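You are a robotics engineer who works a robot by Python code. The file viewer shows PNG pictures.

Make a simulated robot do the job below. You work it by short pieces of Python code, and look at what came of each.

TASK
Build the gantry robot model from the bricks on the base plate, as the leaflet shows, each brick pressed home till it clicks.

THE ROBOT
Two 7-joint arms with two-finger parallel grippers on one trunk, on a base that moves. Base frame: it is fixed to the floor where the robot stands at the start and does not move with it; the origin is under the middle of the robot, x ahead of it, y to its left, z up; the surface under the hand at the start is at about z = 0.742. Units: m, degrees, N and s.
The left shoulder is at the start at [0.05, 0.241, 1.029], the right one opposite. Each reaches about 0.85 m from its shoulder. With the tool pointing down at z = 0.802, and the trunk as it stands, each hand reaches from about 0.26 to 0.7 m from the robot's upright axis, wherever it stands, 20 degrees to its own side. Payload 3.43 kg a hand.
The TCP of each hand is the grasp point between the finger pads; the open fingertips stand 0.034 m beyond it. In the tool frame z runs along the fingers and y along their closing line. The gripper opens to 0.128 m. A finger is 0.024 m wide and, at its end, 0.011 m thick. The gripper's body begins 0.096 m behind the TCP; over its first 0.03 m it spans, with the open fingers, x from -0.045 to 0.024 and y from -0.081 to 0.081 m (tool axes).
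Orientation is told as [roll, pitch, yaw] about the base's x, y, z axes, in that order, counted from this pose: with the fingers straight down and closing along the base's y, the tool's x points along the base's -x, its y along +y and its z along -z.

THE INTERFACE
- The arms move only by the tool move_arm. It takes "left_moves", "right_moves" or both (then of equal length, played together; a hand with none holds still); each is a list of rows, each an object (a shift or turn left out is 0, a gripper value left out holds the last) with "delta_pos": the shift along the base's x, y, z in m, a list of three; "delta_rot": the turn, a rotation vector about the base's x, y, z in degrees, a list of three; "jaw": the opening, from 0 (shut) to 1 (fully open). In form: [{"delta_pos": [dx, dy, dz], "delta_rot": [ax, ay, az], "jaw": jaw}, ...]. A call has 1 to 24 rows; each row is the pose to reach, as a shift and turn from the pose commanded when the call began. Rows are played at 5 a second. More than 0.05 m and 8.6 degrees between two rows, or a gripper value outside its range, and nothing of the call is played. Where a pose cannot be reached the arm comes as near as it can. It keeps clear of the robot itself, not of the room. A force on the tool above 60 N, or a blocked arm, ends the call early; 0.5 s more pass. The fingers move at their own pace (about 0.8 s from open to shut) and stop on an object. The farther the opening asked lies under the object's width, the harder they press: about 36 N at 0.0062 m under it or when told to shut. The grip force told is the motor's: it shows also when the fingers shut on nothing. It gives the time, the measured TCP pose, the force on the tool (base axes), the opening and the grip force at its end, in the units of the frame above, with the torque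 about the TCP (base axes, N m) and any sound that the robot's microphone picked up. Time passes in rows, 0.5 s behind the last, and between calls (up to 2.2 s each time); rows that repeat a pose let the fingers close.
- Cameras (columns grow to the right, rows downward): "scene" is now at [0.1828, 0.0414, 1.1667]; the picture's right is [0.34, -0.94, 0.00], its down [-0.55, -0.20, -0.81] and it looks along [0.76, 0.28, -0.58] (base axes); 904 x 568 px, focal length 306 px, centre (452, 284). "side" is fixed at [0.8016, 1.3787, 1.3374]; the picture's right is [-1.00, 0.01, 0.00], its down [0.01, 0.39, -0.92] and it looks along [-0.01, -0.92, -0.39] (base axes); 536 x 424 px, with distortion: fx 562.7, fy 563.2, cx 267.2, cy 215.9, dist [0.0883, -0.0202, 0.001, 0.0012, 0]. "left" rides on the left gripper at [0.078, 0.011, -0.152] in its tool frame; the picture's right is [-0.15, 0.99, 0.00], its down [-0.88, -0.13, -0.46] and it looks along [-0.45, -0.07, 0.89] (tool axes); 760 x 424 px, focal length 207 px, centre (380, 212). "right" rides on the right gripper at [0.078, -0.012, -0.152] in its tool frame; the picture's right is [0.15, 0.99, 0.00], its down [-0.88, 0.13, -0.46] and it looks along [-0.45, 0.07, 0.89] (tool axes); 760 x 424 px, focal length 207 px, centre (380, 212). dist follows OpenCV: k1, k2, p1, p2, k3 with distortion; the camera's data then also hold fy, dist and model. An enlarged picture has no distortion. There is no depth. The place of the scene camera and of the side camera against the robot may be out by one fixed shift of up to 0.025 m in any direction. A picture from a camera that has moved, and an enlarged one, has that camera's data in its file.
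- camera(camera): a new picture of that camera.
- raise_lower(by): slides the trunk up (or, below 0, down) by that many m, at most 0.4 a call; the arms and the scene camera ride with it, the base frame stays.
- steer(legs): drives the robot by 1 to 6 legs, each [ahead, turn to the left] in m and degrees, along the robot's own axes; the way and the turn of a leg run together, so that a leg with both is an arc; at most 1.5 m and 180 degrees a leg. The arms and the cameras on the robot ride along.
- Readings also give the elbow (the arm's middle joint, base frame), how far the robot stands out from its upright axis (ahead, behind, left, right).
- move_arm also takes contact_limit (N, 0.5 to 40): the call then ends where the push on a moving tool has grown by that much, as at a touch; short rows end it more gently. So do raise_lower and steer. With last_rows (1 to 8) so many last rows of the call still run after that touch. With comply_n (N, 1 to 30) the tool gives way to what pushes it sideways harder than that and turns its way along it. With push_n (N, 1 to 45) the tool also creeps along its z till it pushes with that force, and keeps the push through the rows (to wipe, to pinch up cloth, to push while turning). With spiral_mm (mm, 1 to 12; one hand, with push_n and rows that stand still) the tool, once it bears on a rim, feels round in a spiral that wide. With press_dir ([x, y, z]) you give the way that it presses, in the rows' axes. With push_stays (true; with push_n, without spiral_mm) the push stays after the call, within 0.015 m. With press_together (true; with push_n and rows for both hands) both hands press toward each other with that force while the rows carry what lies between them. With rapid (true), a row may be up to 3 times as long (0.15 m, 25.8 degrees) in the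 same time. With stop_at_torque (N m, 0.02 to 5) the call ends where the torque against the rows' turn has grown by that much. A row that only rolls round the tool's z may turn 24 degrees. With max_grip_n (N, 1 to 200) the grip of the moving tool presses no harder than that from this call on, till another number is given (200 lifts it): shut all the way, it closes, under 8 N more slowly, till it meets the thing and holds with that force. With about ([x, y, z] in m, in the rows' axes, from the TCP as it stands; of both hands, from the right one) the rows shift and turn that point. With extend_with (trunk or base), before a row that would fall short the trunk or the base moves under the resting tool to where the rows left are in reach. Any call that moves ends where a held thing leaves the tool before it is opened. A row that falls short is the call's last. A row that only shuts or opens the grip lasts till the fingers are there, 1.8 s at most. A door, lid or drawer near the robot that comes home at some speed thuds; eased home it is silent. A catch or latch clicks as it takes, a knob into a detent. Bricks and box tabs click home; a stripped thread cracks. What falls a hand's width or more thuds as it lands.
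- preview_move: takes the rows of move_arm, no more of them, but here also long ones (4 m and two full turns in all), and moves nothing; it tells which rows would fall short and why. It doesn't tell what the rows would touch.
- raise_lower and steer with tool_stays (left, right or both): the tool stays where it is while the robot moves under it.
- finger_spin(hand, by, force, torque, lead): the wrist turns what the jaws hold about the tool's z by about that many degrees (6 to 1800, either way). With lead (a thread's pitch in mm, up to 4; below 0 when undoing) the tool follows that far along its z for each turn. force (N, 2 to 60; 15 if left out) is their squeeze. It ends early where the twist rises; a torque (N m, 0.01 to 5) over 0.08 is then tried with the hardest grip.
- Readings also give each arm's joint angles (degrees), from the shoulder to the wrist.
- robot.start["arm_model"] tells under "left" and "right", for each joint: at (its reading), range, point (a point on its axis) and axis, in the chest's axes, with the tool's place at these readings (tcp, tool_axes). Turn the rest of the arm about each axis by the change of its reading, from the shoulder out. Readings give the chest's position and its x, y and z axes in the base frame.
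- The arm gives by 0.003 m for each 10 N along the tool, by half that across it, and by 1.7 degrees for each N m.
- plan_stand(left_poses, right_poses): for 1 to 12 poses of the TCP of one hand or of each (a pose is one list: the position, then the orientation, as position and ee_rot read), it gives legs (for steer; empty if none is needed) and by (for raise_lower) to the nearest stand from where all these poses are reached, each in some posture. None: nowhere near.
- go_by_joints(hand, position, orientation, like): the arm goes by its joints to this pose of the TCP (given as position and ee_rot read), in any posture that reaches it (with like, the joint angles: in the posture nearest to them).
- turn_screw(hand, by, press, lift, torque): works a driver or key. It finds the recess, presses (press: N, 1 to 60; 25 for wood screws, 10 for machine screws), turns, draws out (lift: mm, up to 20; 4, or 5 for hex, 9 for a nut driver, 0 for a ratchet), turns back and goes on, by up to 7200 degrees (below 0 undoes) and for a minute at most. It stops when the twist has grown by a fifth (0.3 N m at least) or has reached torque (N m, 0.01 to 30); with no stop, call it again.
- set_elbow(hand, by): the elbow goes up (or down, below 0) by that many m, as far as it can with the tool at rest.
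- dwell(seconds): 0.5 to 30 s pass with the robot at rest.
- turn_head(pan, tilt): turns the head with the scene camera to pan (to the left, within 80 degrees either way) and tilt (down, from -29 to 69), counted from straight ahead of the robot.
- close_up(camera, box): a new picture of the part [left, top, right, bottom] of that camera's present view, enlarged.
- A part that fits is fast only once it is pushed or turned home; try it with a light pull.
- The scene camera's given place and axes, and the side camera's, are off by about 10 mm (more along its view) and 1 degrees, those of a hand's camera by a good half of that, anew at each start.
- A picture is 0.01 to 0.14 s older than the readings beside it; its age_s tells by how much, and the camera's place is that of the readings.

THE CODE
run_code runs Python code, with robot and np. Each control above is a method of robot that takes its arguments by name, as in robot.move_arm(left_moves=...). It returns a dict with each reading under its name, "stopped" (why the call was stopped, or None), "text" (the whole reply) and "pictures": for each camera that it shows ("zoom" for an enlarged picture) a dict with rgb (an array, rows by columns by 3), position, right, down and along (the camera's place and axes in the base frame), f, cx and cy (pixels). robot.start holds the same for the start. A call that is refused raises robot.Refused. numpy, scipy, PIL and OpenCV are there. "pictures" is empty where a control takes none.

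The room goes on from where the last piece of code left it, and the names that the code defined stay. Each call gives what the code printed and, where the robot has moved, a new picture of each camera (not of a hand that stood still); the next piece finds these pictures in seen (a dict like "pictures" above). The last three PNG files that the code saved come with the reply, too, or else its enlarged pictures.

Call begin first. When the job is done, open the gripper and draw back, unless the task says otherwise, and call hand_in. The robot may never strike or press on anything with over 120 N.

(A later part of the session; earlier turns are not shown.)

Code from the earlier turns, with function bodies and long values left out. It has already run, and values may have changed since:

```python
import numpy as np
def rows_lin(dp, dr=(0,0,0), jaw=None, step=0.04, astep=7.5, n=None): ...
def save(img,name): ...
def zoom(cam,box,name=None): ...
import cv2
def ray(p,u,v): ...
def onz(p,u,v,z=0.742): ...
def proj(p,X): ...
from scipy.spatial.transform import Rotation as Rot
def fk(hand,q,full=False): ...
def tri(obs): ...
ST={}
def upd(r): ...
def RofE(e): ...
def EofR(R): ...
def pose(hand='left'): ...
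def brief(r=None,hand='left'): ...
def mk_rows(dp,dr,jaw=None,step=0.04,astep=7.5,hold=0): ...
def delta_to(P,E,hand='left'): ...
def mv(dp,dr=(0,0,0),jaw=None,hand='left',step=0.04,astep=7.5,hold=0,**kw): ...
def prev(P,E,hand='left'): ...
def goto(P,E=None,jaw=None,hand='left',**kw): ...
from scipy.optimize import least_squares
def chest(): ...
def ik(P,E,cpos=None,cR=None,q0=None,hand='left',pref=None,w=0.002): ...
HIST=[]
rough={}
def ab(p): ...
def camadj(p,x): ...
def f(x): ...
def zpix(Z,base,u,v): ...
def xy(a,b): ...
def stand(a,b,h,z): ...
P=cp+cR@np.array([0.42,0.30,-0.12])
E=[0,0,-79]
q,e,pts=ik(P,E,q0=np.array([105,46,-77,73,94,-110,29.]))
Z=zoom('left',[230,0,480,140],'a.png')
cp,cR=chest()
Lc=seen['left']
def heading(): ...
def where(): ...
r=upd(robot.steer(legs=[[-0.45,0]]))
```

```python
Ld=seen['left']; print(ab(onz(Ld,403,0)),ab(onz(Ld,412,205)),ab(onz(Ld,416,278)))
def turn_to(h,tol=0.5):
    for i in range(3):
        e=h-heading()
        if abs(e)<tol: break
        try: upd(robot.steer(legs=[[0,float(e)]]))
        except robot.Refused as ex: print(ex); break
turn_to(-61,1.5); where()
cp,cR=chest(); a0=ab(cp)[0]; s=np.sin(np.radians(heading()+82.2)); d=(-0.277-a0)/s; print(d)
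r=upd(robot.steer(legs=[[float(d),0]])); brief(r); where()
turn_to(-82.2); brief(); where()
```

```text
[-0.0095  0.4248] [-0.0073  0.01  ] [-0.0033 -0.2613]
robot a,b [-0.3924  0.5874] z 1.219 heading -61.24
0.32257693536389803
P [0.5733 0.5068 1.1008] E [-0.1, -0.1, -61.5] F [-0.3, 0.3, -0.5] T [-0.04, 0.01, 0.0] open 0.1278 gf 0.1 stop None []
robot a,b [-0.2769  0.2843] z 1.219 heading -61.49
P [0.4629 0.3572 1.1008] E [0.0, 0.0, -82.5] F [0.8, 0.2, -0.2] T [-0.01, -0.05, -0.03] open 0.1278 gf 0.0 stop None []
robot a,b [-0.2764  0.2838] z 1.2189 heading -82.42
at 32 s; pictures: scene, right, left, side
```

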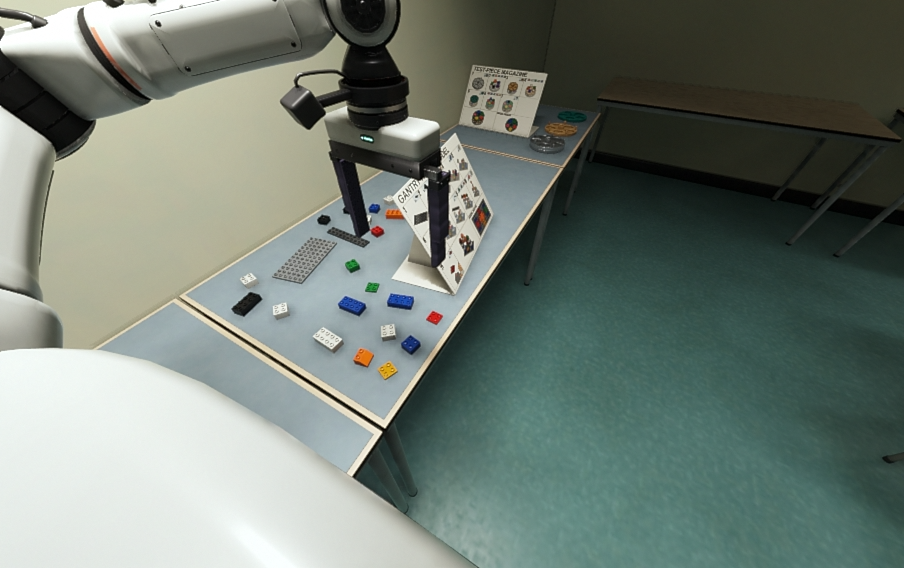

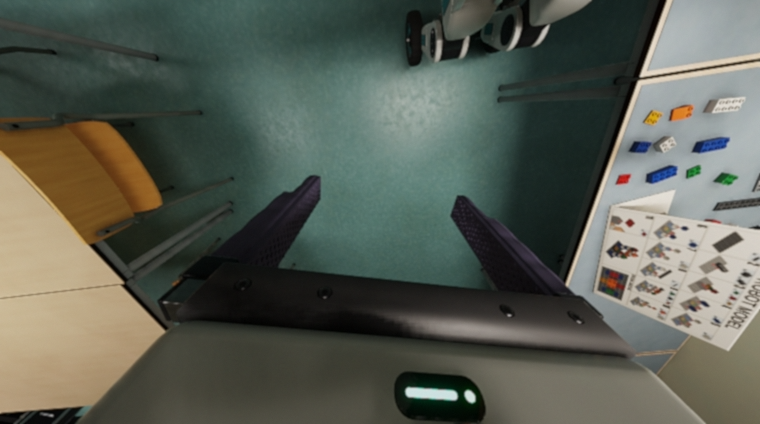

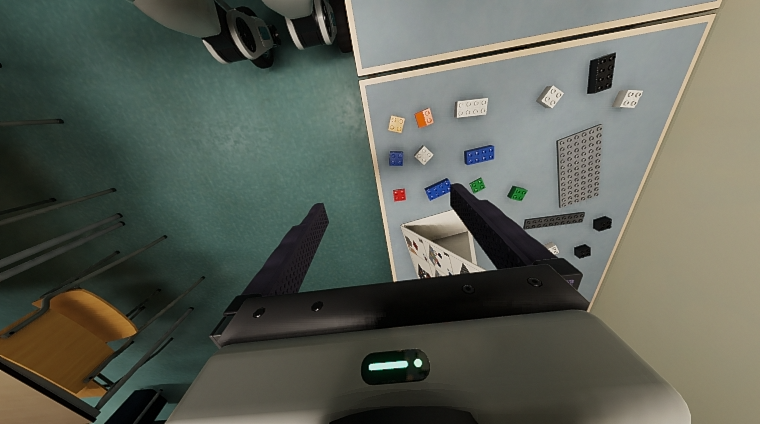

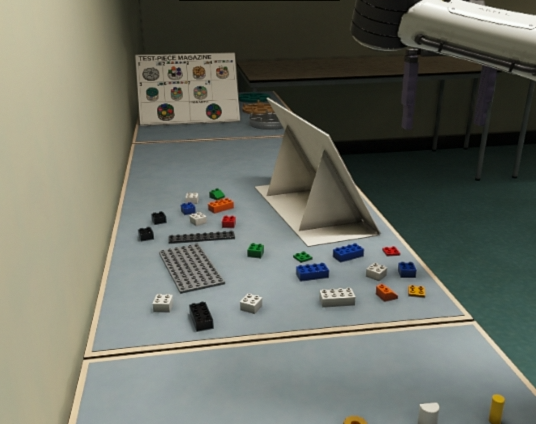

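```python
HIST.append(('d',dict(seen),dict(ST)))
cp,cR=chest()
P=cp+cR@np.array([0.2,0.70,-0.24]); E=[0,0,-20]
q,e,pts=ik(P,E,q0=np.array([60,90,-80,70,110,-80,20.])); print(P,ab(P),q,e,pts[3])
print(prev(P,E))
```

```text
[0.8305 0.6283 0.9788] [0.4228 0.0811] [ 53.4092 114.7393 -74.1343  83.2265 107.0965 -74.3535  30.6574] 2.913604346892975e-06 [0.6316 0.8408 1.2901]
every row is in reach
at 32 s; pictures: scene, side
```

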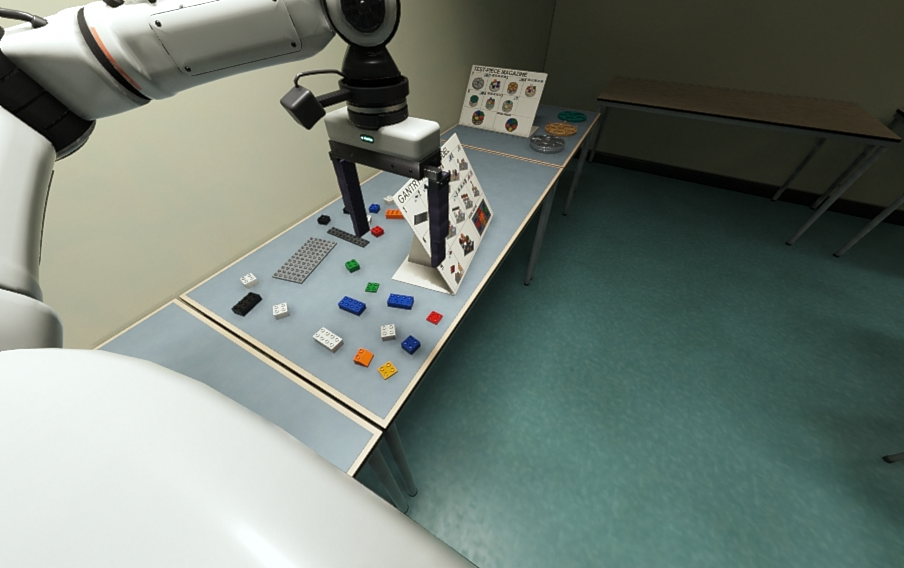

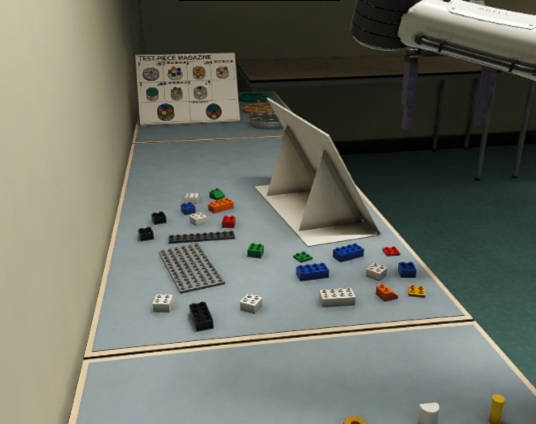

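```python
def jq(): print('q',ST['left_joint angles'],'elbow',ab(np.array(ST['left_elbow'])),ST['left_elbow'][2])
r=goto(P,E); brief(r); jq()
r=upd(robot.steer(legs=[[0.2,0]])); brief(r); where()
```

```text
P [0.8273 0.6269 0.9793] E [-0.3, 0.2, -20.0] F [0.9, 0.0, -0.3] T [-0.02, 0.0, 0.01] open 0.1278 gf 0.1 stop None []
q [110.9, 113.8, -99.9, 83.8, 81.0, -98.3, 32.5] elbow [0.2568 0.3278] 1.1744
P [0.8534 0.4246 0.9789] E [-0.1, 0.0, -20.0] F [-0.8, -0.3, -0.3] T [-0.02, 0.02, 0.01] open 0.1278 gf 0.0 stop None []
robot a,b [-0.2777  0.0794] z 1.2158 heading -82.45
at 36 s; pictures: scene, right, left, side
```

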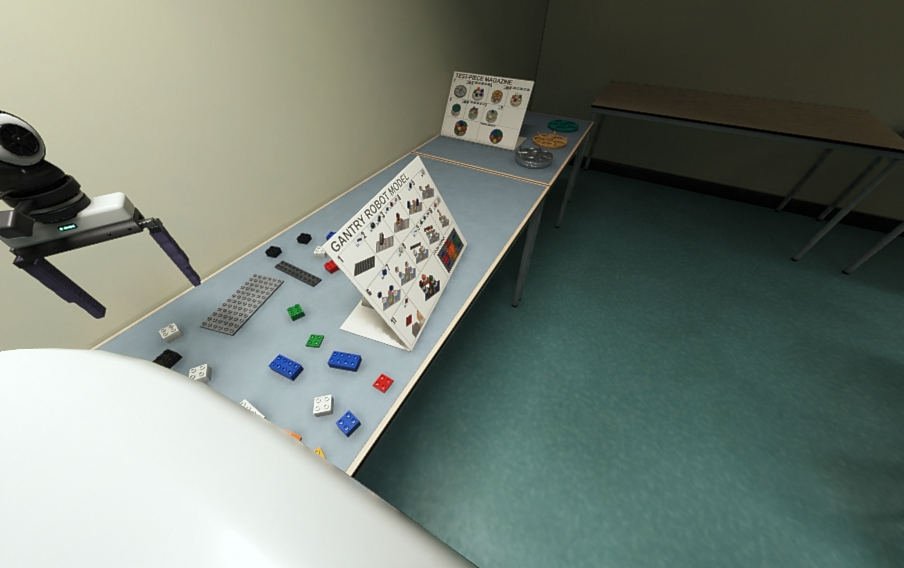

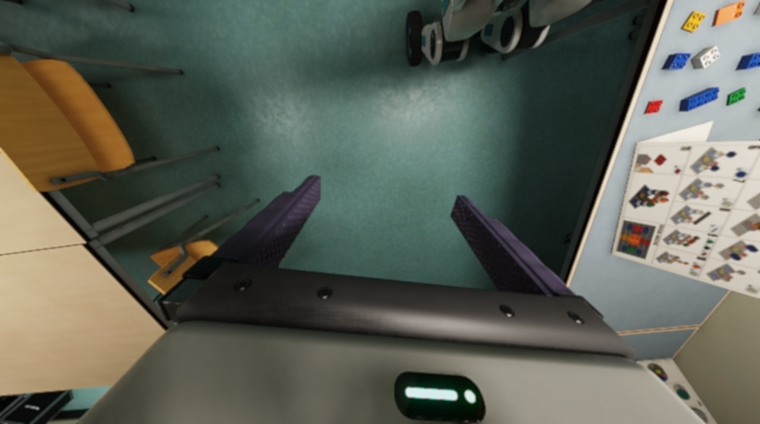

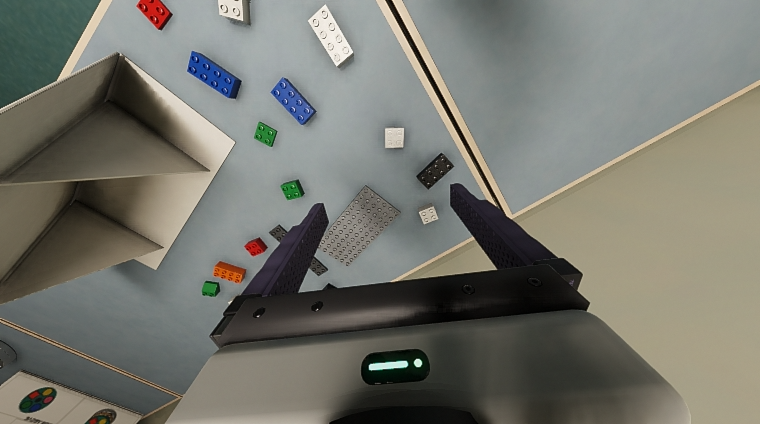

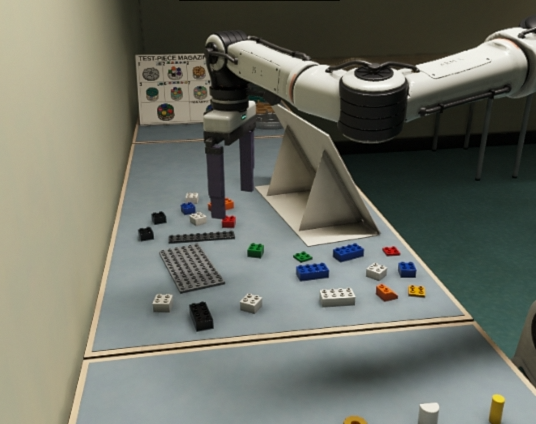

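```python
r=upd(robot.set_elbow(hand='left',by=0.1)); brief(r); jq()
r=upd(robot.steer(legs=[[0.2,0]])); brief(r); where(); jq()
```

```text
P [0.8535 0.4242 0.9791] E [-0.3, 0.1, -20.0] F [0.7, 0.4, -0.1] T [0.0, -0.03, 0.02] open 0.1278 gf 0.0 stop None []
q [63.0, 114.3, -77.6, 84.1, 102.4, -78.8, 32.1] elbow [0.2558 0.1211] 1.2655
P [0.8807 0.2209 0.9783] E [0.1, 0.1, -20.1] F [0.0, -0.8, 0.2] T [0.08, 0.03, 0.02] open 0.1278 gf 0.0 stop None []
robot a,b [-0.2781 -0.1253] z 1.2146 heading -82.55
q [63.0, 114.3, -77.6, 84.0, 102.3, -78.9, 32.2] elbow [ 0.2533 -0.0829] 1.268
at 40 s; pictures: scene, right, left, side
```

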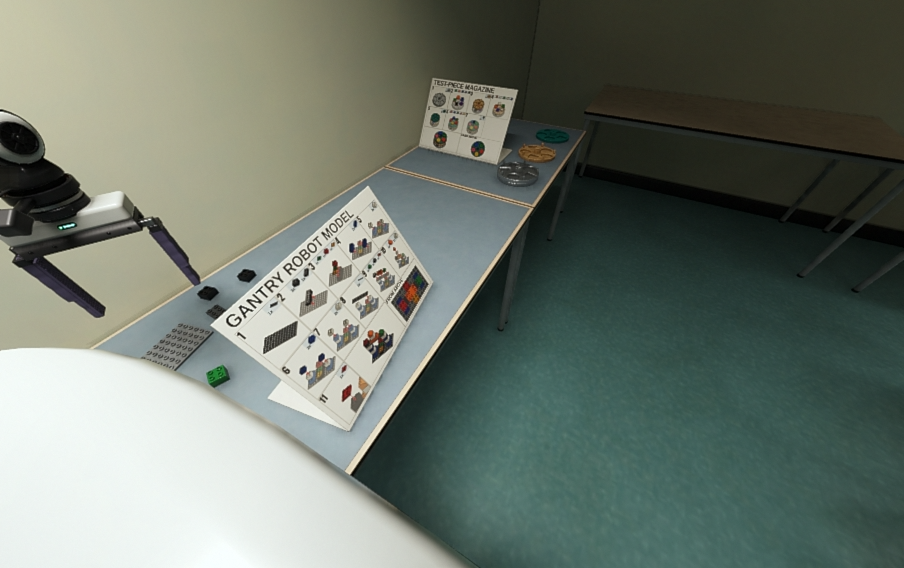

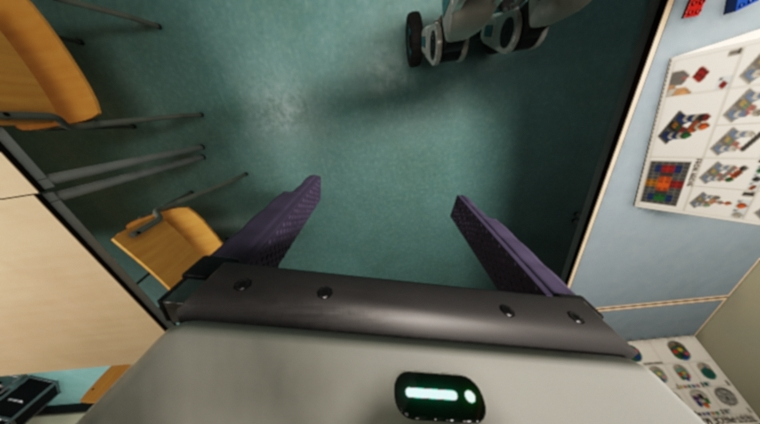

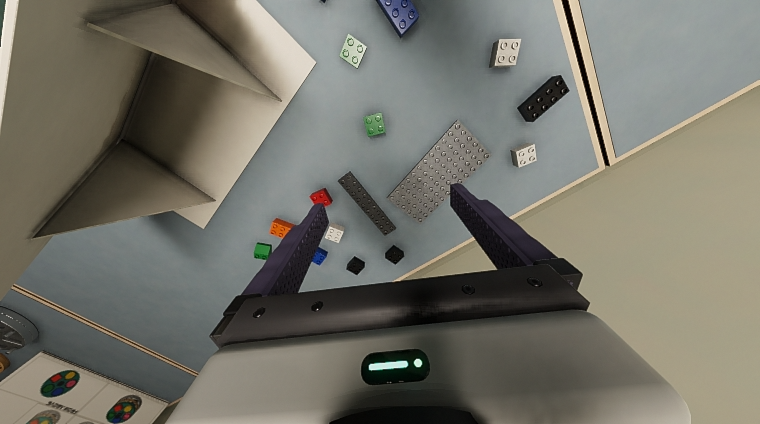

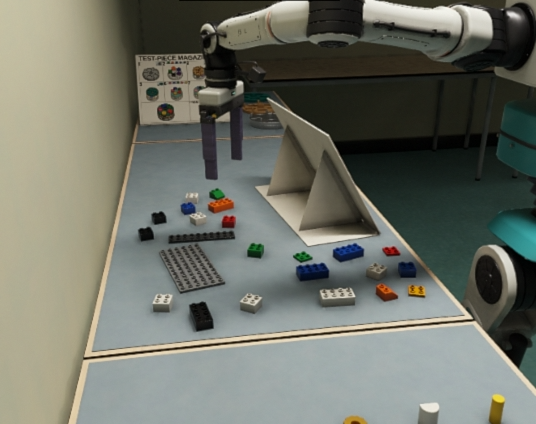

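```python
r=upd(robot.raise_lower(by=-0.06)); brief(r); where()
P=[0.95,0.29,0.86];E=[0,0,18]
print(prev(P,E))
r=goto(P,E); brief(r); jq(); where()
Z=zoom('left',[250,30,530,230],'a.png')
print({k:v for k,v in Z.items() if k!='rgb'})
```

```text
P [0.8807 0.2231 0.9194] E [-0.1, 0.0, -20.1] F [-0.3, 0.4, -0.4] T [0.01, -0.01, 0.02] open 0.1278 gf 0.1 stop None []
robot a,b [-0.2785 -0.1228] z 1.1544 heading -82.55
every row is in reach
P [0.9486 0.2897 0.8583] E [0.3, 0.0, 18.1] F [0.7, 0.8, 0.3] T [0.02, -0.02, 0.03] open 0.1278 gf 0.1 stop None []
q [62.5, 108.7, -92.0, 61.7, 112.0, -70.1, 49.7] elbow [ 0.2631 -0.1036] 1.1913
robot a,b [-0.2785 -0.1229] z 1.1545 heading -82.55
{'position': array([0.8729, 0.279 , 1.0113]), 'right': array([-0.1683,  0.9857,  0.0005]), 'down': array([0.8785, 0.1497, 0.4537]), 'along': array([ 0.4471,  0.0768, -0.8912]), 'f': 438.4, 'cx': 358.8, 'cy': 385.8, 'age_s': 0.1}
at 43 s; pictures: scene, right, left, side, a.png
```

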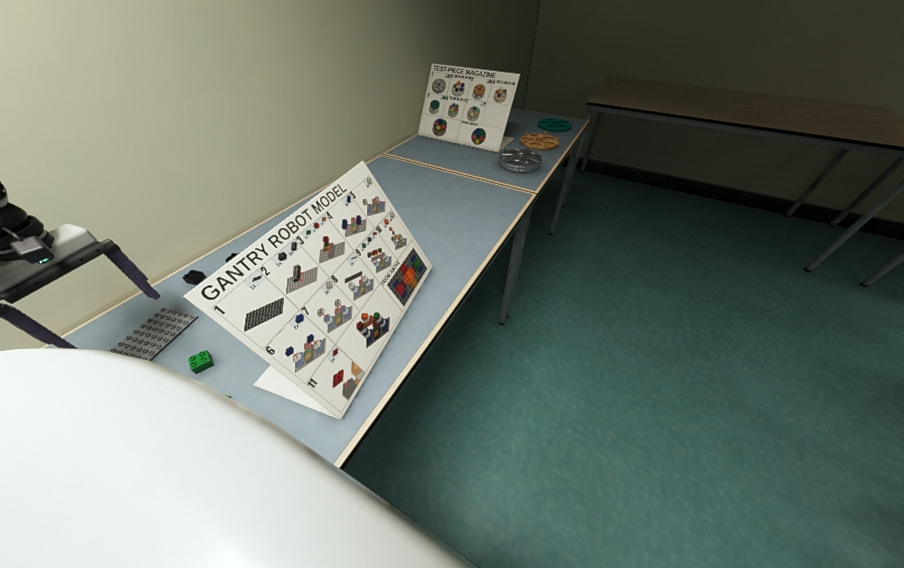

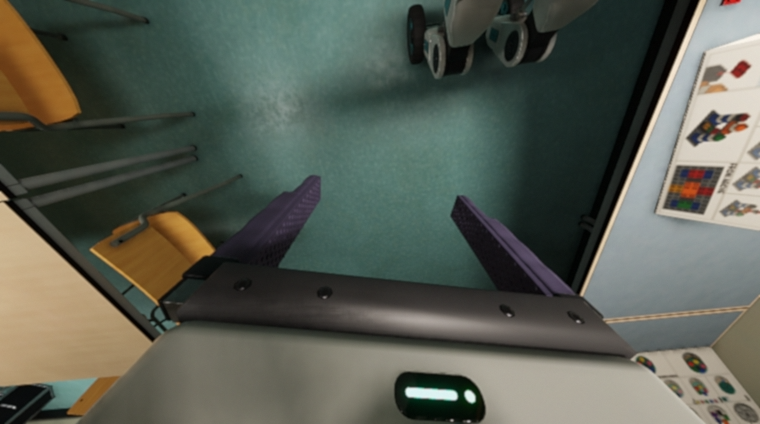

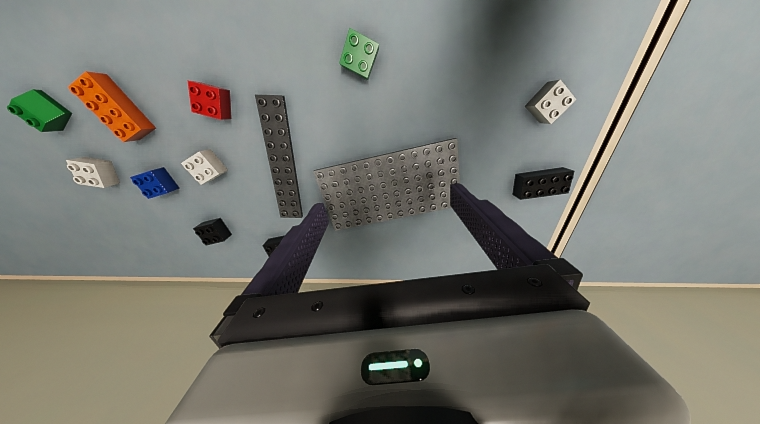

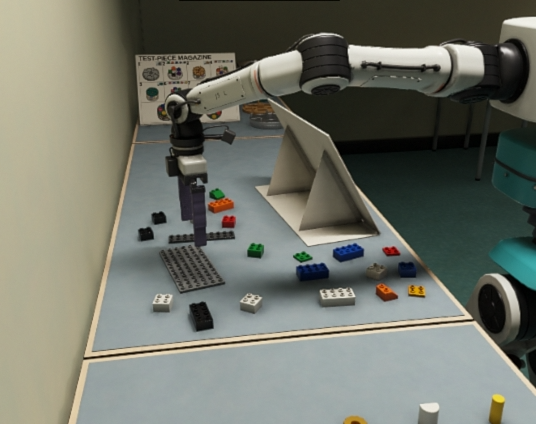

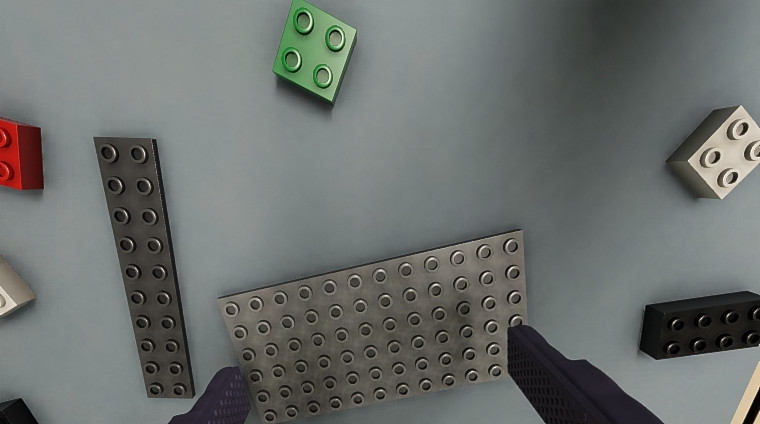

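```python
def ortho(p,center,z,half=(0.06,0.06),res=0.0002,yaw=0.0,interp=cv2.INTER_CUBIC):
    # picture: up = +x' (yawed), left = +y'
    nx=int(round(2*half[0]/res)); ny=int(round(2*half[1]/res))
    xs=half[0]-(np.arange(nx)+.5)*res; ys=half[1]-(np.arange(ny)+.5)*res
    X,Y=np.meshgrid(xs,ys,indexing='ij'); c,s=np.cos(np.radians(yaw)),np.sin(np.radians(yaw))
    W=np.stack([center[0]+c*X-s*Y,center[1]+s*X+c*Y,np.full_like(X,z)],-1).reshape(-1,3)
    uv=proj(p,W).reshape(nx,ny,2).astype(np.float32)
    return cv2.remap(p['rgb'],uv[...,0]-PXO,uv[...,1]-PXO,interp)
PXO=0.5
Z=zoom('left',[300,135,470,235],'a.png')
save(ortho(Z,[0.954,0.2915],0.752,(0.06,0.11),0.0002,18),'b.png')
Z2=zoom('left',[400,130,470,175],'c.png'); print(Z2['f'])
```

```text
1948.2
at 43 s; pictures: a.png, b.png, c.png
```

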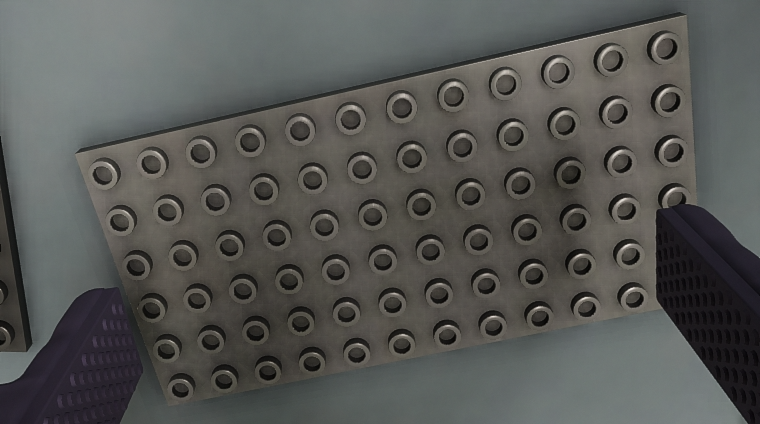

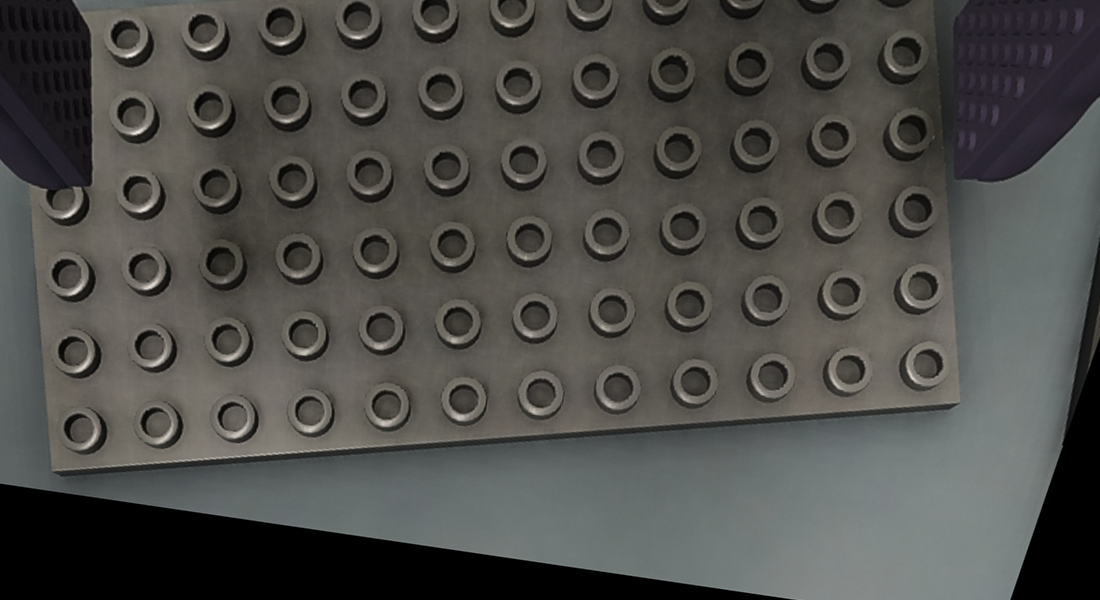

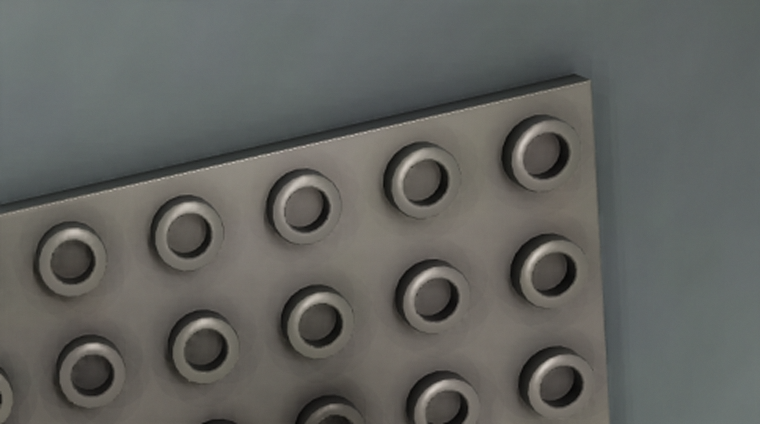

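```python
def ringscore(img,res,ri=0.0028,ro=0.0046,wid=0.00022):
    g=np.sqrt(img.astype(np.float32)+4)
    g=cv2.GaussianBlur(g,(0,0),0.00012/res+0.4)
    Jxx=Jxy=Jyy=0
    for c in range(3):
        gx=cv2.Sobel(g[...,c],cv2.CV_32F,1,0,ksize=3); gy=cv2.Sobel(g[...,c],cv2.CV_32F,0,1,ksize=3)
        Jxx=Jxx+gx*gx;Jxy=Jxy+gx*gy;Jyy=Jyy+gy*gy
    m=np.sqrt(Jxx+Jyy); loc=cv2.GaussianBlur(m,(0,0),0.004/res)
    nrm=(m+1e-3)*(m+1.5*loc+0.3)
    Jxx,Jxy,Jyy=Jxx/nrm,Jxy/nrm,Jyy/nrm
    R=int(np.ceil((ro+4*wid)/res)); y,x=np.mgrid[-R:R+1,-R:R+1].astype(np.float32); rr=np.hypot(x,y)+1e-6
    k=np.exp(-.5*((rr*res-ri)/wid)**2)/ri+np.exp(-.5*((rr*res-ro)/wid)**2)/ro; k/=k.sum()
    c,s=x/rr,y/rr
    f=lambda A,K: cv2.filter2D(A,-1,K.astype(np.float32))
    return f(Jxx-Jyy,k*(c*c-s*s))+f(2*Jxy,k*2*c*s)
def find_rings(p,center,z,half,res=0.0002,yaw=0,thr=0.13,**kw):
    img=ortho(p,center,z,half,res,yaw); sc=ringscore(img,res,**kw)
    mx=cv2.dilate(sc,np.ones((int(0.012/res)|1,)*2,np.uint8))
    ii,jj=np.where((sc>=mx)&(sc>thr)); out=[]
    c,s=np.cos(np.radians(yaw)),np.sin(np.radians(yaw))
    for i,j in zip(ii,jj):
        if not(0<i<sc.shape[0]-1 and 0<j<sc.shape[1]-1): continue
        di=.5*(sc[i-1,j]-sc[i+1,j])/(sc[i-1,j]-2*sc[i,j]+sc[i+1,j]); dj=.5*(sc[i,j-1]-sc[i,j+1])/(sc[i,j-1]-2*sc[i,j]+sc[i,j+1])
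        X=half[0]-(i+di+.5)*res; Y=half[1]-(j+dj+.5)*res
        out.append([center[0]+c*X-s*Y,center[1]+s*X+c*Y,z,sc[i,j],i+di,j+dj])
    return np.array(out).reshape(-1,6),img
def mark(img,rings,res,r=0.0046):
    im=img.copy()
    for o in rings: cv2.circle(im,(int(o[5]*16),int(o[4]*16)),int(r/res*16),(255,0,255),1,cv2.LINE_AA,4)
    return im
rg,img=find_rings(Z,[0.96,0.2915],0.752,(0.065,0.11),0.0002,18)
print(len(rg),np.sort(rg[:,3]).round(2)); save(mark(img,rg,0.0002),'a.png')
def zoom_pts(pts,cam='left',pad=4,name=None,base=None):
    b=base or robot.camera(camera=cam)['pictures'][cam]
    uv=proj(b,np.array(pts)); H,W=b['rgb'].shape[:2]
    box=[max(0,uv[:,0].min()-pad),max(0,uv[:,1].min()-pad),min(W,uv[:,0].max()+pad),min(H,uv[:,1].max()+pad)]
    return zoom(cam,box,name)
def rect(c,yaw,hx,hy,z):
    co,s=np.cos(np.radians(yaw)),np.sin(np.radians(yaw))
    return [[c[0]+co*x-s*y,c[1]+s*x+co*y,z] for x in(-hx,hx) for y in(-hy,hy)]
```

```text
74 [0.13 0.13 0.15 0.16 0.37 0.42 0.43 0.43 0.43 0.43 0.43 0.44 0.44 0.44 0.45 0.45 0.46 0.46 0.46 0.46 0.46 0.46 0.46 0.47 0.47 0.48 0.48 0.48 0.48
 0.48 0.48 0.48 0.49 0.49 0.49 0.49 0.49 0.49 0.49 0.49 0.49 0.49 0.49 0.5  0.5  0.5  0.5  0.5  0.5  0.5  0.5  0.5  0.5  0.5  0.5  0.5  0.51 0.51
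 0.51 0.51 0.51 0.51 0.51 0.51 0.52 0.52 0.52 0.52 0.52 0.52 0.52 0.52 0.52 0.52]
at 43 s; pictures: a.png
```

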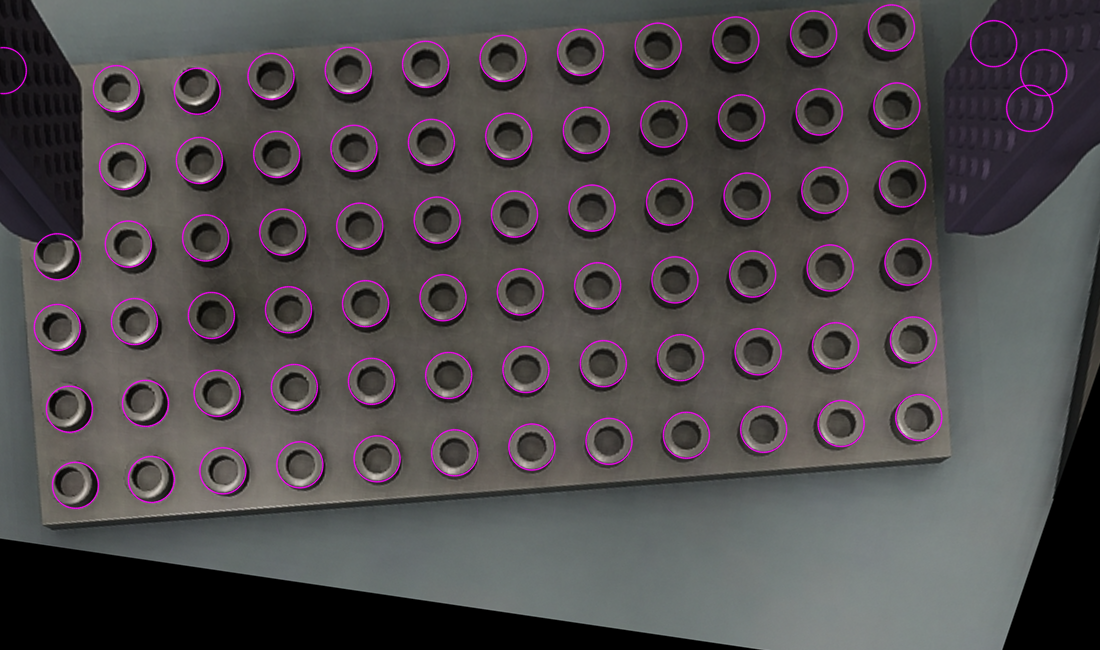

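```python
PC=np.array([0.9635,0.289]);PYAW=22.5
VIEWS=[]
def grab():
    z=zoom_pts(rect(PC,PYAW,0.055,0.103,0.75)); VIEWS.append((z,dict(ST))); return z
grab()
for P,E in [([0.96,0.29,0.815],[0,0,22]),([0.93,0.33,0.83],[0,0,55]),([0.95,0.29,0.83],[0,0,100]),([0.95,0.29,0.92],[0,0,70]),([0.97,0.27,0.93],[0,0,10]),([0.96,0.29,0.84],[0,-15,10]),([0.95,0.29,0.83],[0,0,-25]),([0.95,0.29,0.82],[0,0,-68]),([0.95,0.27,0.9],[0,0,-90]),([0.95,0.3,0.85],[15,0,-60]),([0.95,0.28,0.85],[-12,0,-10])]:
    t=prev(P,E)
    if 'every row' not in t: print('skip',P,E,t); continue
    r=goto(P,E); brief(r); jq(); grab()
print(len(VIEWS))
```

```text
P [0.9595 0.2895 0.8151] E [-0.1, 0.2, 21.9] F [0.7, -0.2, -0.3] T [-0.01, 0.01, 0.01] open 0.1278 gf 0.0 stop None []
q [63.5, 102.8, -101.4, 54.6, 118.8, -64.3, 48.9] elbow [ 0.2695 -0.1282] 1.1721
P [0.9306 0.3318 0.8313] E [-0.3, -0.3, 54.8] F [0.4, -0.1, -0.1] T [0.0, 0.02, 0.01] open 0.1278 gf 0.1 stop None []
q [58.3, 113.5, -99.6, 68.1, 119.0, -60.0, 83.1] elbow [ 0.2535 -0.0837] 1.2063
P [0.951  0.2893 0.8289] E [0.3, 0.0, 100.4] F [-0.2, -0.1, -1.0] T [-0.01, 0.0, 0.02] open 0.1278 gf 0.0 stop None []
q [52.0, 105.4, -92.8, 58.9, 122.0, -63.0, 128.2] elbow [ 0.2693 -0.1283] 1.1911
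P [0.9509 0.2897 0.9224] E [-0.3, 0.0, 69.6] F [0.0, -0.3, -0.5] T [0.0, 0.0, 0.01] open 0.1278 gf 0.0 stop None []
q [56.8, 112.4, -79.6, 63.2, 110.6, -77.3, 101.8] elbow [ 0.2588 -0.0931] 1.2156
P [0.9698 0.2697 0.9272] E [0.4, 0.2, 9.9] F [-1.0, 0.9, 0.1] T [0.03, 0.0, -0.01] open 0.1278 gf 0.0 stop None []
q [58.7, 105.3, -74.5, 52.9, 105.3, -83.4, 40.4] elbow [ 0.265  -0.1263] 1.1923
P [0.9586 0.2917 0.8401] E [-0.3, -15.0, 10.0] F [-0.2, -0.3, 0.2] T [0.0, 0.02, 0.01] open 0.1278 gf 0.1 stop None []
q [56.2, 113.5, -94.1, 78.3, 97.9, -50.2, 59.2] elbow [ 0.2597 -0.0878] 1.2153
P [0.9493 0.2878 0.8299] E [-0.2, -0.3, -24.5] F [-0.3, -1.1, 0.3] T [-0.02, -0.02, -0.02] open 0.1278 gf 0.0 stop None []
q [64.4, 106.2, -98.9, 60.1, 114.8, -65.1, 5.8] elbow [ 0.2668 -0.1139] 1.1857
P [0.9511 0.2918 0.8211] E [0.2, 0.2, -68.3] F [-0.7, -0.1, 0.2] T [-0.01, 0.02, -0.03] open 0.1278 gf 0.1 stop None []
q [67.1, 105.2, -102.2, 58.7, 114.5, -64.7, -38.5] elbow [ 0.2691 -0.1139] 1.1781
P [0.9504 0.2689 0.9001] E [0.1, -0.2, -90.1] F [-0.6, 0.7, 0.4] T [-0.01, 0.05, 0.0] open 0.1278 gf 0.0 stop None []
q [64.0, 108.9, -81.9, 62.1, 105.4, -79.2, -55.2] elbow [ 0.2627 -0.103 ] 1.1882
P [0.9507 0.3008 0.8501] E [14.9, 0.0, -59.8] F [-0.7, -0.8, 0.3] T [0.01, -0.03, -0.01] open 0.1278 gf 0.0 stop None []
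q [61.9, 113.6, -93.2, 79.0, 91.5, -61.0, -8.7] elbow [ 0.2567 -0.0828] 1.2047
P [0.9506 0.2785 0.8499] E [-12.1, 0.4, -10.1] F [1.4, -0.2, 0.2] T [0.01, 0.0, 0.0] open 0.1278 gf 0.2 stop None []
q [72.2, 109.2, -101.7, 56.4, 124.4, -67.8, 10.6] elbow [ 0.2623 -0.096 ] 1.1768
12
at 59 s; pictures: scene, left, side, 106_zoom.png, 110_zoom.png, 114_zoom.png
```

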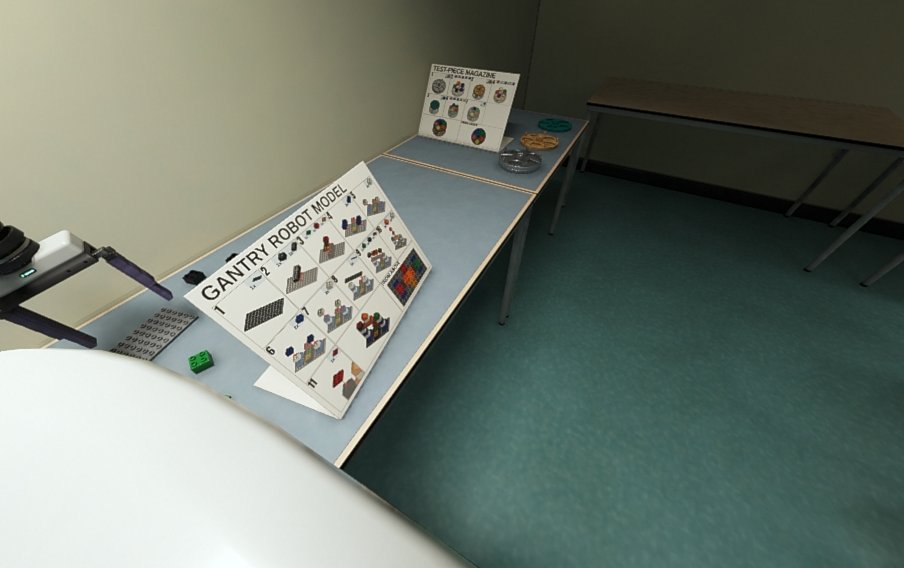

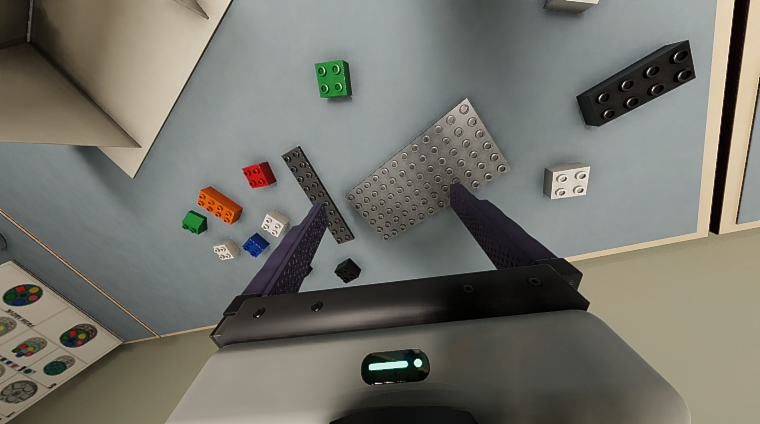

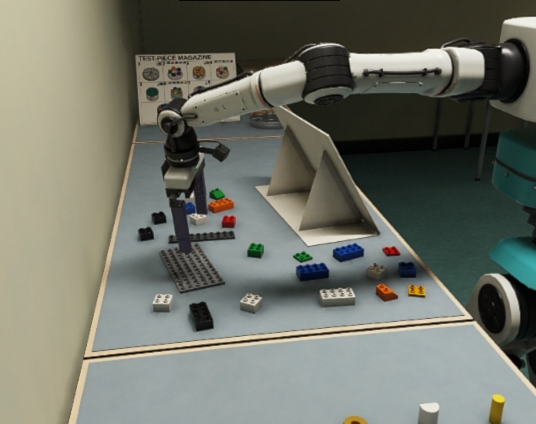

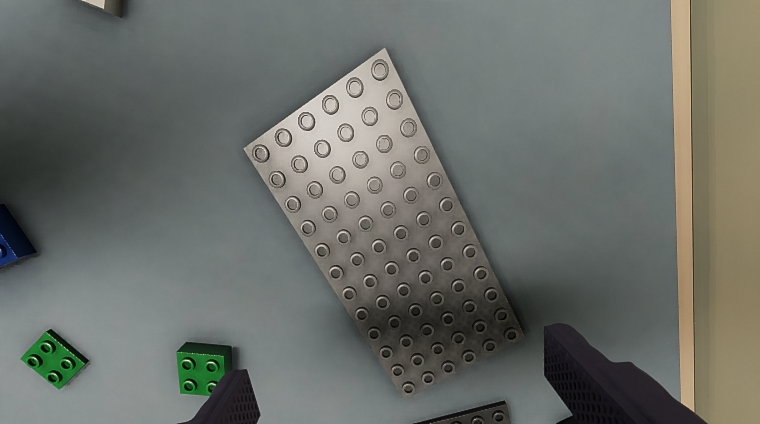

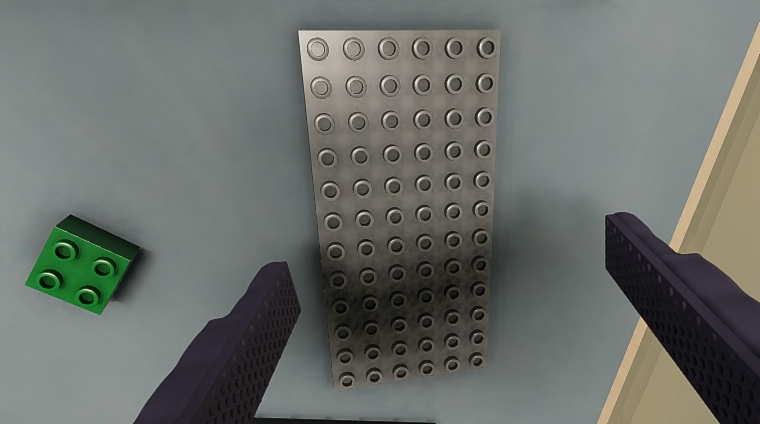

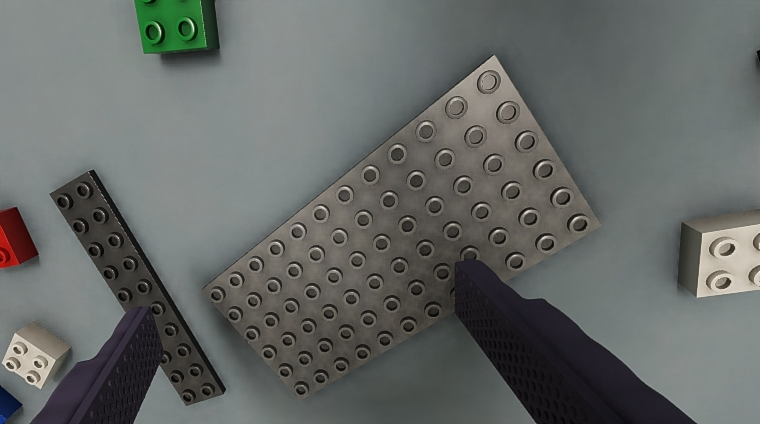

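```python
from scipy.spatial import cKDTree
PITCH=0.016
# model frame: x' = rows (away from robot), y' = toward left ; col 0 is leftmost
def gridpts(nr,nc,pitch=PITCH):
    return np.array([[(j-(nr-1)/2)*pitch,((nc-1)/2-i)*pitch] for j in range(nr) for i in range(nc)])
def rot2(a): c,s=np.cos(np.radians(a)),np.sin(np.radians(a)); return np.array([[c,-s],[s,c]])
G=gridpts(6,12)
def match_grid(pts,G,c,yaw,scales=(1,),rng=0.02,dyaws=(0,),tol=0.003,step=0.002):
    T=cKDTree(pts[:,:2]); best=(-1,)
    for s in scales:
        for dy in dyaws:
            g=s*G@rot2(yaw+dy).T
            for dx_ in np.arange(-rng,rng+1e-9,step):
                for dy_ in np.arange(-rng,rng+1e-9,step):
                    d,ix=T.query(g+np.array(c[:2])+[dx_,dy_]); sc=np.maximum(0,1-(d/tol)**2).sum()
                    if sc>best[0]: best=(sc,s,yaw+dy,np.array(c[:2])+[dx_,dy_],d,ix)
    sc,s,yw,cc,d,ix=best; ok=d<tol
    return np.where(ok)[0],ix[ok],(sc,s,yw,cc)
OBS=[]
for z,st in VIEWS:
    rg,img=find_rings(z,PC,0.746,(0.075,0.125),0.0002,PYAW,thr=0.25)
    gi,ix,inf=match_grid(rg,G,PC,PYAW,scales=(0.98,1,1.02),dyaws=(-1,0,1),rng=0.022)
    uv=proj(z,rg[ix,:3]); OBS.append((z,gi,uv)); print(len(rg),len(gi),inf)
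def camfix(p,x):
    # correction in the camera's own frame
    A=np.array([p['right'],p['down'],p['along']]).T
    U,_,Vt=np.linalg.svd(A); A=U@Vt
    q=dict(p); q['position']=np.array(p['position'])+A@x[:3]; A2=A@Rot.from_rotvec(x[3:6]).as_matrix()
    q['right'],q['down'],q['along']=A2.T
    return q
def f(x):
    e=[]; X=np.c_[(G*x[10]/PITCH)@rot2(x[9]).T+x[6:8],np.full(len(G),x[8])]
    for k,(z,gi,uv) in enumerate(OBS):
        n=x[12+6*k:18+6*k]; q=camadj(camfix(z,x[:6]),n); q['f']=z['f']*(1+x[11])
        e+=[((proj(q,X[gi])-uv)/0.7).ravel(),n[:3]/0.0003,n[3:]/np.radians(0.1)]
    return np.concatenate(e+[[x[11]/0.01]])
x0=np.r_[np.zeros(6),PC,0.75,PYAW,PITCH,0,np.zeros(6*len(OBS))]
s=least_squares(f,x0,loss='soft_l1',x_scale='jac')
print('cam',s.x[:3],np.degrees(s.x[3:6]),'plate',s.x[6:10],'pitch',s.x[10]*1000,'df',s.x[11],'rms',np.sqrt(np.mean(s.fun**2)))
N=s.x[12:].reshape(-1,6); print(np.c_[N[:,:3]*1000,np.degrees(N[:,3:])].round(2))
cov=np.linalg.inv(s.jac.T@s.jac); print('sd',np.sqrt(np.diag(cov))[:12]*1000)
```

```text
79 66 (np.float64(61.76055163138121), 1, 22.5, array([0.9775, 0.295 ]))
72 66 (np.float64(57.48333639295889), 0.98, 22.5, array([0.9675, 0.309 ]))
78 60 (np.float64(53.226961273096144), 0.98, 21.5, array([0.9455, 0.307 ]))
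78 72 (np.float64(67.28021581473867), 1, 22.5, array([0.9515, 0.311 ]))
79 60 (np.float64(56.118919583339874), 1, 21.5, array([0.9435, 0.309 ]))
78 66 (np.float64(61.89694831578939), 1, 22.5, array([0.9775, 0.291 ]))
78 72 (np.float64(61.04493636405739), 1, 22.5, array([0.9715, 0.307 ]))
72 72 (np.float64(62.199335010255304), 1, 22.5, array([0.9715, 0.299 ]))
72 72 (np.float64(66.65571867062683), 1, 21.5, array([0.9675, 0.289 ]))
72 66 (np.float64(61.30133298631073), 0.98, 21.5, array([0.9695, 0.271 ]))
72 72 (np.float64(65.16913459386612), 1, 22.5, array([0.9715, 0.293 ]))
73 70 (np.float64(67.13850719787595), 0.98, 22.5, array([0.9715, 0.301 ]))
cam [-0.0112 -0.0028 -0.0108] [ 0.8687  0.7562 -0.8745] plate [ 0.9592  0.2976  0.7492 23.1431] pitch 16.111359423728985 df -0.0018613325454490796 rms 2.0641687742986234
[[-8.22 10.14  0.16  0.37  0.18 -0.13]
 [-0.06 -0.64  0.36 -0.09  0.05 -0.15]
 [11.32  2.34 -0.05  0.43 -0.42  0.09]
 [-0.23 -3.39  0.11 -0.07  0.15 -0.13]
 [ 4.96  0.45 -0.51  0.38 -1.62  0.1 ]
 [-0.42  8.84  0.01  0.87  0.86  0.14]
 [-0.13 -0.85 -0.24 -0.01  0.06 -0.02]
 [ 0.07 -0.35 -0.26 -0.16  0.04 -0.05]
 [ 0.63  0.02  0.09 -0.01 -0.14  0.41]
 [-0.3  10.3   2.36  0.64  0.74  0.02]
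 [ 0.37 -0.61 -0.1  -0.04 -0.03 -0.14]
 [-0.06 -0.13 -0.09 -0.14 -0.    0.04]]
sd [  0.9893   0.9734   1.8239   1.4488   4.5974   7.205    0.4744   0.5156   1.8759 480.381    0.0986   2.927 ]
at 59 s; pictures: none, as the robot has not moved
```

```python
CX=s.x[:6].copy(); pl=s.x[6:10].copy()
for it in range(2):
    OBS=[]
    for z,st in VIEWS:
        zc=camfix(z,CX)
        rg,img=find_rings(zc,pl[:2],pl[2],(0.085,0.135),0.0002,pl[3],thr=0.25,ri=0.0029,ro=0.0047)
        gi,ix,inf=match_grid(rg,G,pl[:2],pl[3],scales=(0.985,1,1.015) if it==0 else (1,),dyaws=(-1,0,) if it==0 else (0,),rng=0.024 if it==0 else 0.006)
        uv=proj(zc,rg[ix,:3]); OBS.append((z,gi,uv)); print(len(rg),len(gi),inf)
    x0=np.r_[CX,pl,PITCH,0,np.zeros(6*len(OBS))]
    s=least_squares(f,x0,loss='soft_l1',x_scale='jac')
    print('cam',s.x[:3],np.degrees(s.x[3:6]),'plate',s.x[6:10],'pitch',s.x[10]*1000,'df',s.x[11],'rms',np.sqrt(np.mean(s.fun**2)))
    CX=s.x[:6].copy(); pl=s.x[6:10].copy()
N=s.x[12:].reshape(-1,6); print(np.c_[N[:,:3]*1000,np.degrees(N[:,3:])].round(2))
cov=np.linalg.inv(s.jac.T@s.jac); print('sd',np.sqrt(np.diag(cov))[:12]*1000)
```

```text
75 64 (np.float64(59.94305605435001), 1, np.float64(23.143111806235023), array([0.9552, 0.3156]))
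70 62 (np.float64(58.93549350676983), 1, np.float64(23.143111806235023), array([0.9532, 0.3136]))
74 71 (np.float64(67.92407619561642), 1, np.float64(23.143111806235023), array([0.9612, 0.2996]))
76 72 (np.float64(65.8839946619511), 1, np.float64(23.143111806235023), array([0.9592, 0.3016]))
75 72 (np.float64(65.66030739700892), 1, np.float64(23.143111806235023), array([0.9592, 0.3016]))
75 72 (np.float64(67.37238259515576), 1, np.float64(23.143111806235023), array([0.9592, 0.2976]))
75 66 (np.float64(63.598743176739326), 1.015, np.float64(23.143111806235023), array([0.9532, 0.3136]))
72 66 (np.float64(64.26118743534036), 1, np.float64(23.143111806235023), array([0.9532, 0.3136]))
72 72 (np.float64(68.59710930814151), 1, np.float64(23.143111806235023), array([0.9572, 0.2976]))
72 66 (np.float64(64.33013756128345), 1, np.float64(23.143111806235023), array([0.9512, 0.3136]))
72 66 (np.float64(64.75628823319497), 1, np.float64(23.143111806235023), array([0.9652, 0.2836]))
73 70 (np.float64(66.06039571730987), 1, np.float64(23.143111806235023), array([0.9592, 0.2976]))
cam [-0.0057  0.0072 -0.0239] [ 0.8071 -0.5507  1.7833] plate [ 0.9592  0.3032  0.7691 20.1744] pitch 15.798896008421215 df 0.00266822814371582 rms 2.8096230545726235
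74 70 (np.float64(60.73429377516242), 1, np.float64(20.17444412623011), array([0.9652, 0.3012]))
70 66 (np.float64(51.626942553488256), 1, np.float64(20.17444412623011), array([0.9612, 0.2992]))
73 71 (np.float64(62.646480907672505), 1, np.float64(20.17444412623011), array([0.9592, 0.3012]))
76 72 (np.float64(66.5634662444624), 1, np.float64(20.17444412623011), array([0.9592, 0.3032]))
75 72 (np.float64(63.58922511769059), 1, np.float64(20.17444412623011), array([0.9612, 0.3032]))
75 72 (np.float64(70.91866230940488), 1, np.float64(20.17444412623011), array([0.9632, 0.2992]))
75 72 (np.float64(63.0193972842683), 1, np.float64(20.17444412623011), array([0.9572, 0.2992]))
72 72 (np.float64(61.376369709380704), 1, np.float64(20.17444412623011), array([0.9632, 0.2972]))
72 66 (np.float64(57.597998477116214), 1, np.float64(20.17444412623011), array([0.9532, 0.3092]))
72 66 (np.float64(53.48749641014581), 1, np.float64(20.17444412623011), array([0.9532, 0.3092]))
72 58 (np.float64(31.73011247603559), 1, np.float64(20.17444412623011), array([0.9552, 0.2972]))
74 70 (np.float64(62.52216133537411), 1, np.float64(20.17444412623011), array([0.9652, 0.3012]))
cam [-0.007  -0.003  -0.0124] [0.8001 0.1922 0.2082] plate [ 0.9583  0.3008  0.7522 21.9096] pitch 15.96410971188901 df 0.0003787053746727895 rms 1.474971972818196
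[[ -1.31  -0.78   0.17  -0.05   0.28  -0.27]
 [  0.1    0.09   0.09   0.07   0.    -0.09]
 [  0.12   0.1    0.32   0.13  -0.1    0.04]
 [  0.03   0.43  -0.22   0.09  -0.03  -0.14]
 [  0.14  -0.12  -0.03  -0.06  -0.13   0.18]
 [  0.02   0.13  -1.34   0.09   0.04  -0.02]
 [  0.21  -0.01  -0.42  -0.05  -0.02   0.01]
 [ -0.49   0.09   0.04   0.     0.26  -0.01]
 [  3.68 -12.25  -0.08  -0.11  -0.14   0.41]
 [  0.39  -9.43   0.1   -0.56  -0.64   0.18]
 [ -0.52   0.37   0.05   0.1    0.18  -0.08]
 [ -1.04   0.15   0.23   0.01   0.12   0.01]]
sd [  0.7622   0.8977   1.6592   1.3079   3.824    6.6722   0.3713   0.3917   1.7446 432.8988   0.0767   2.733 ]
at 59 s; pictures: none, as the robot has not moved
```

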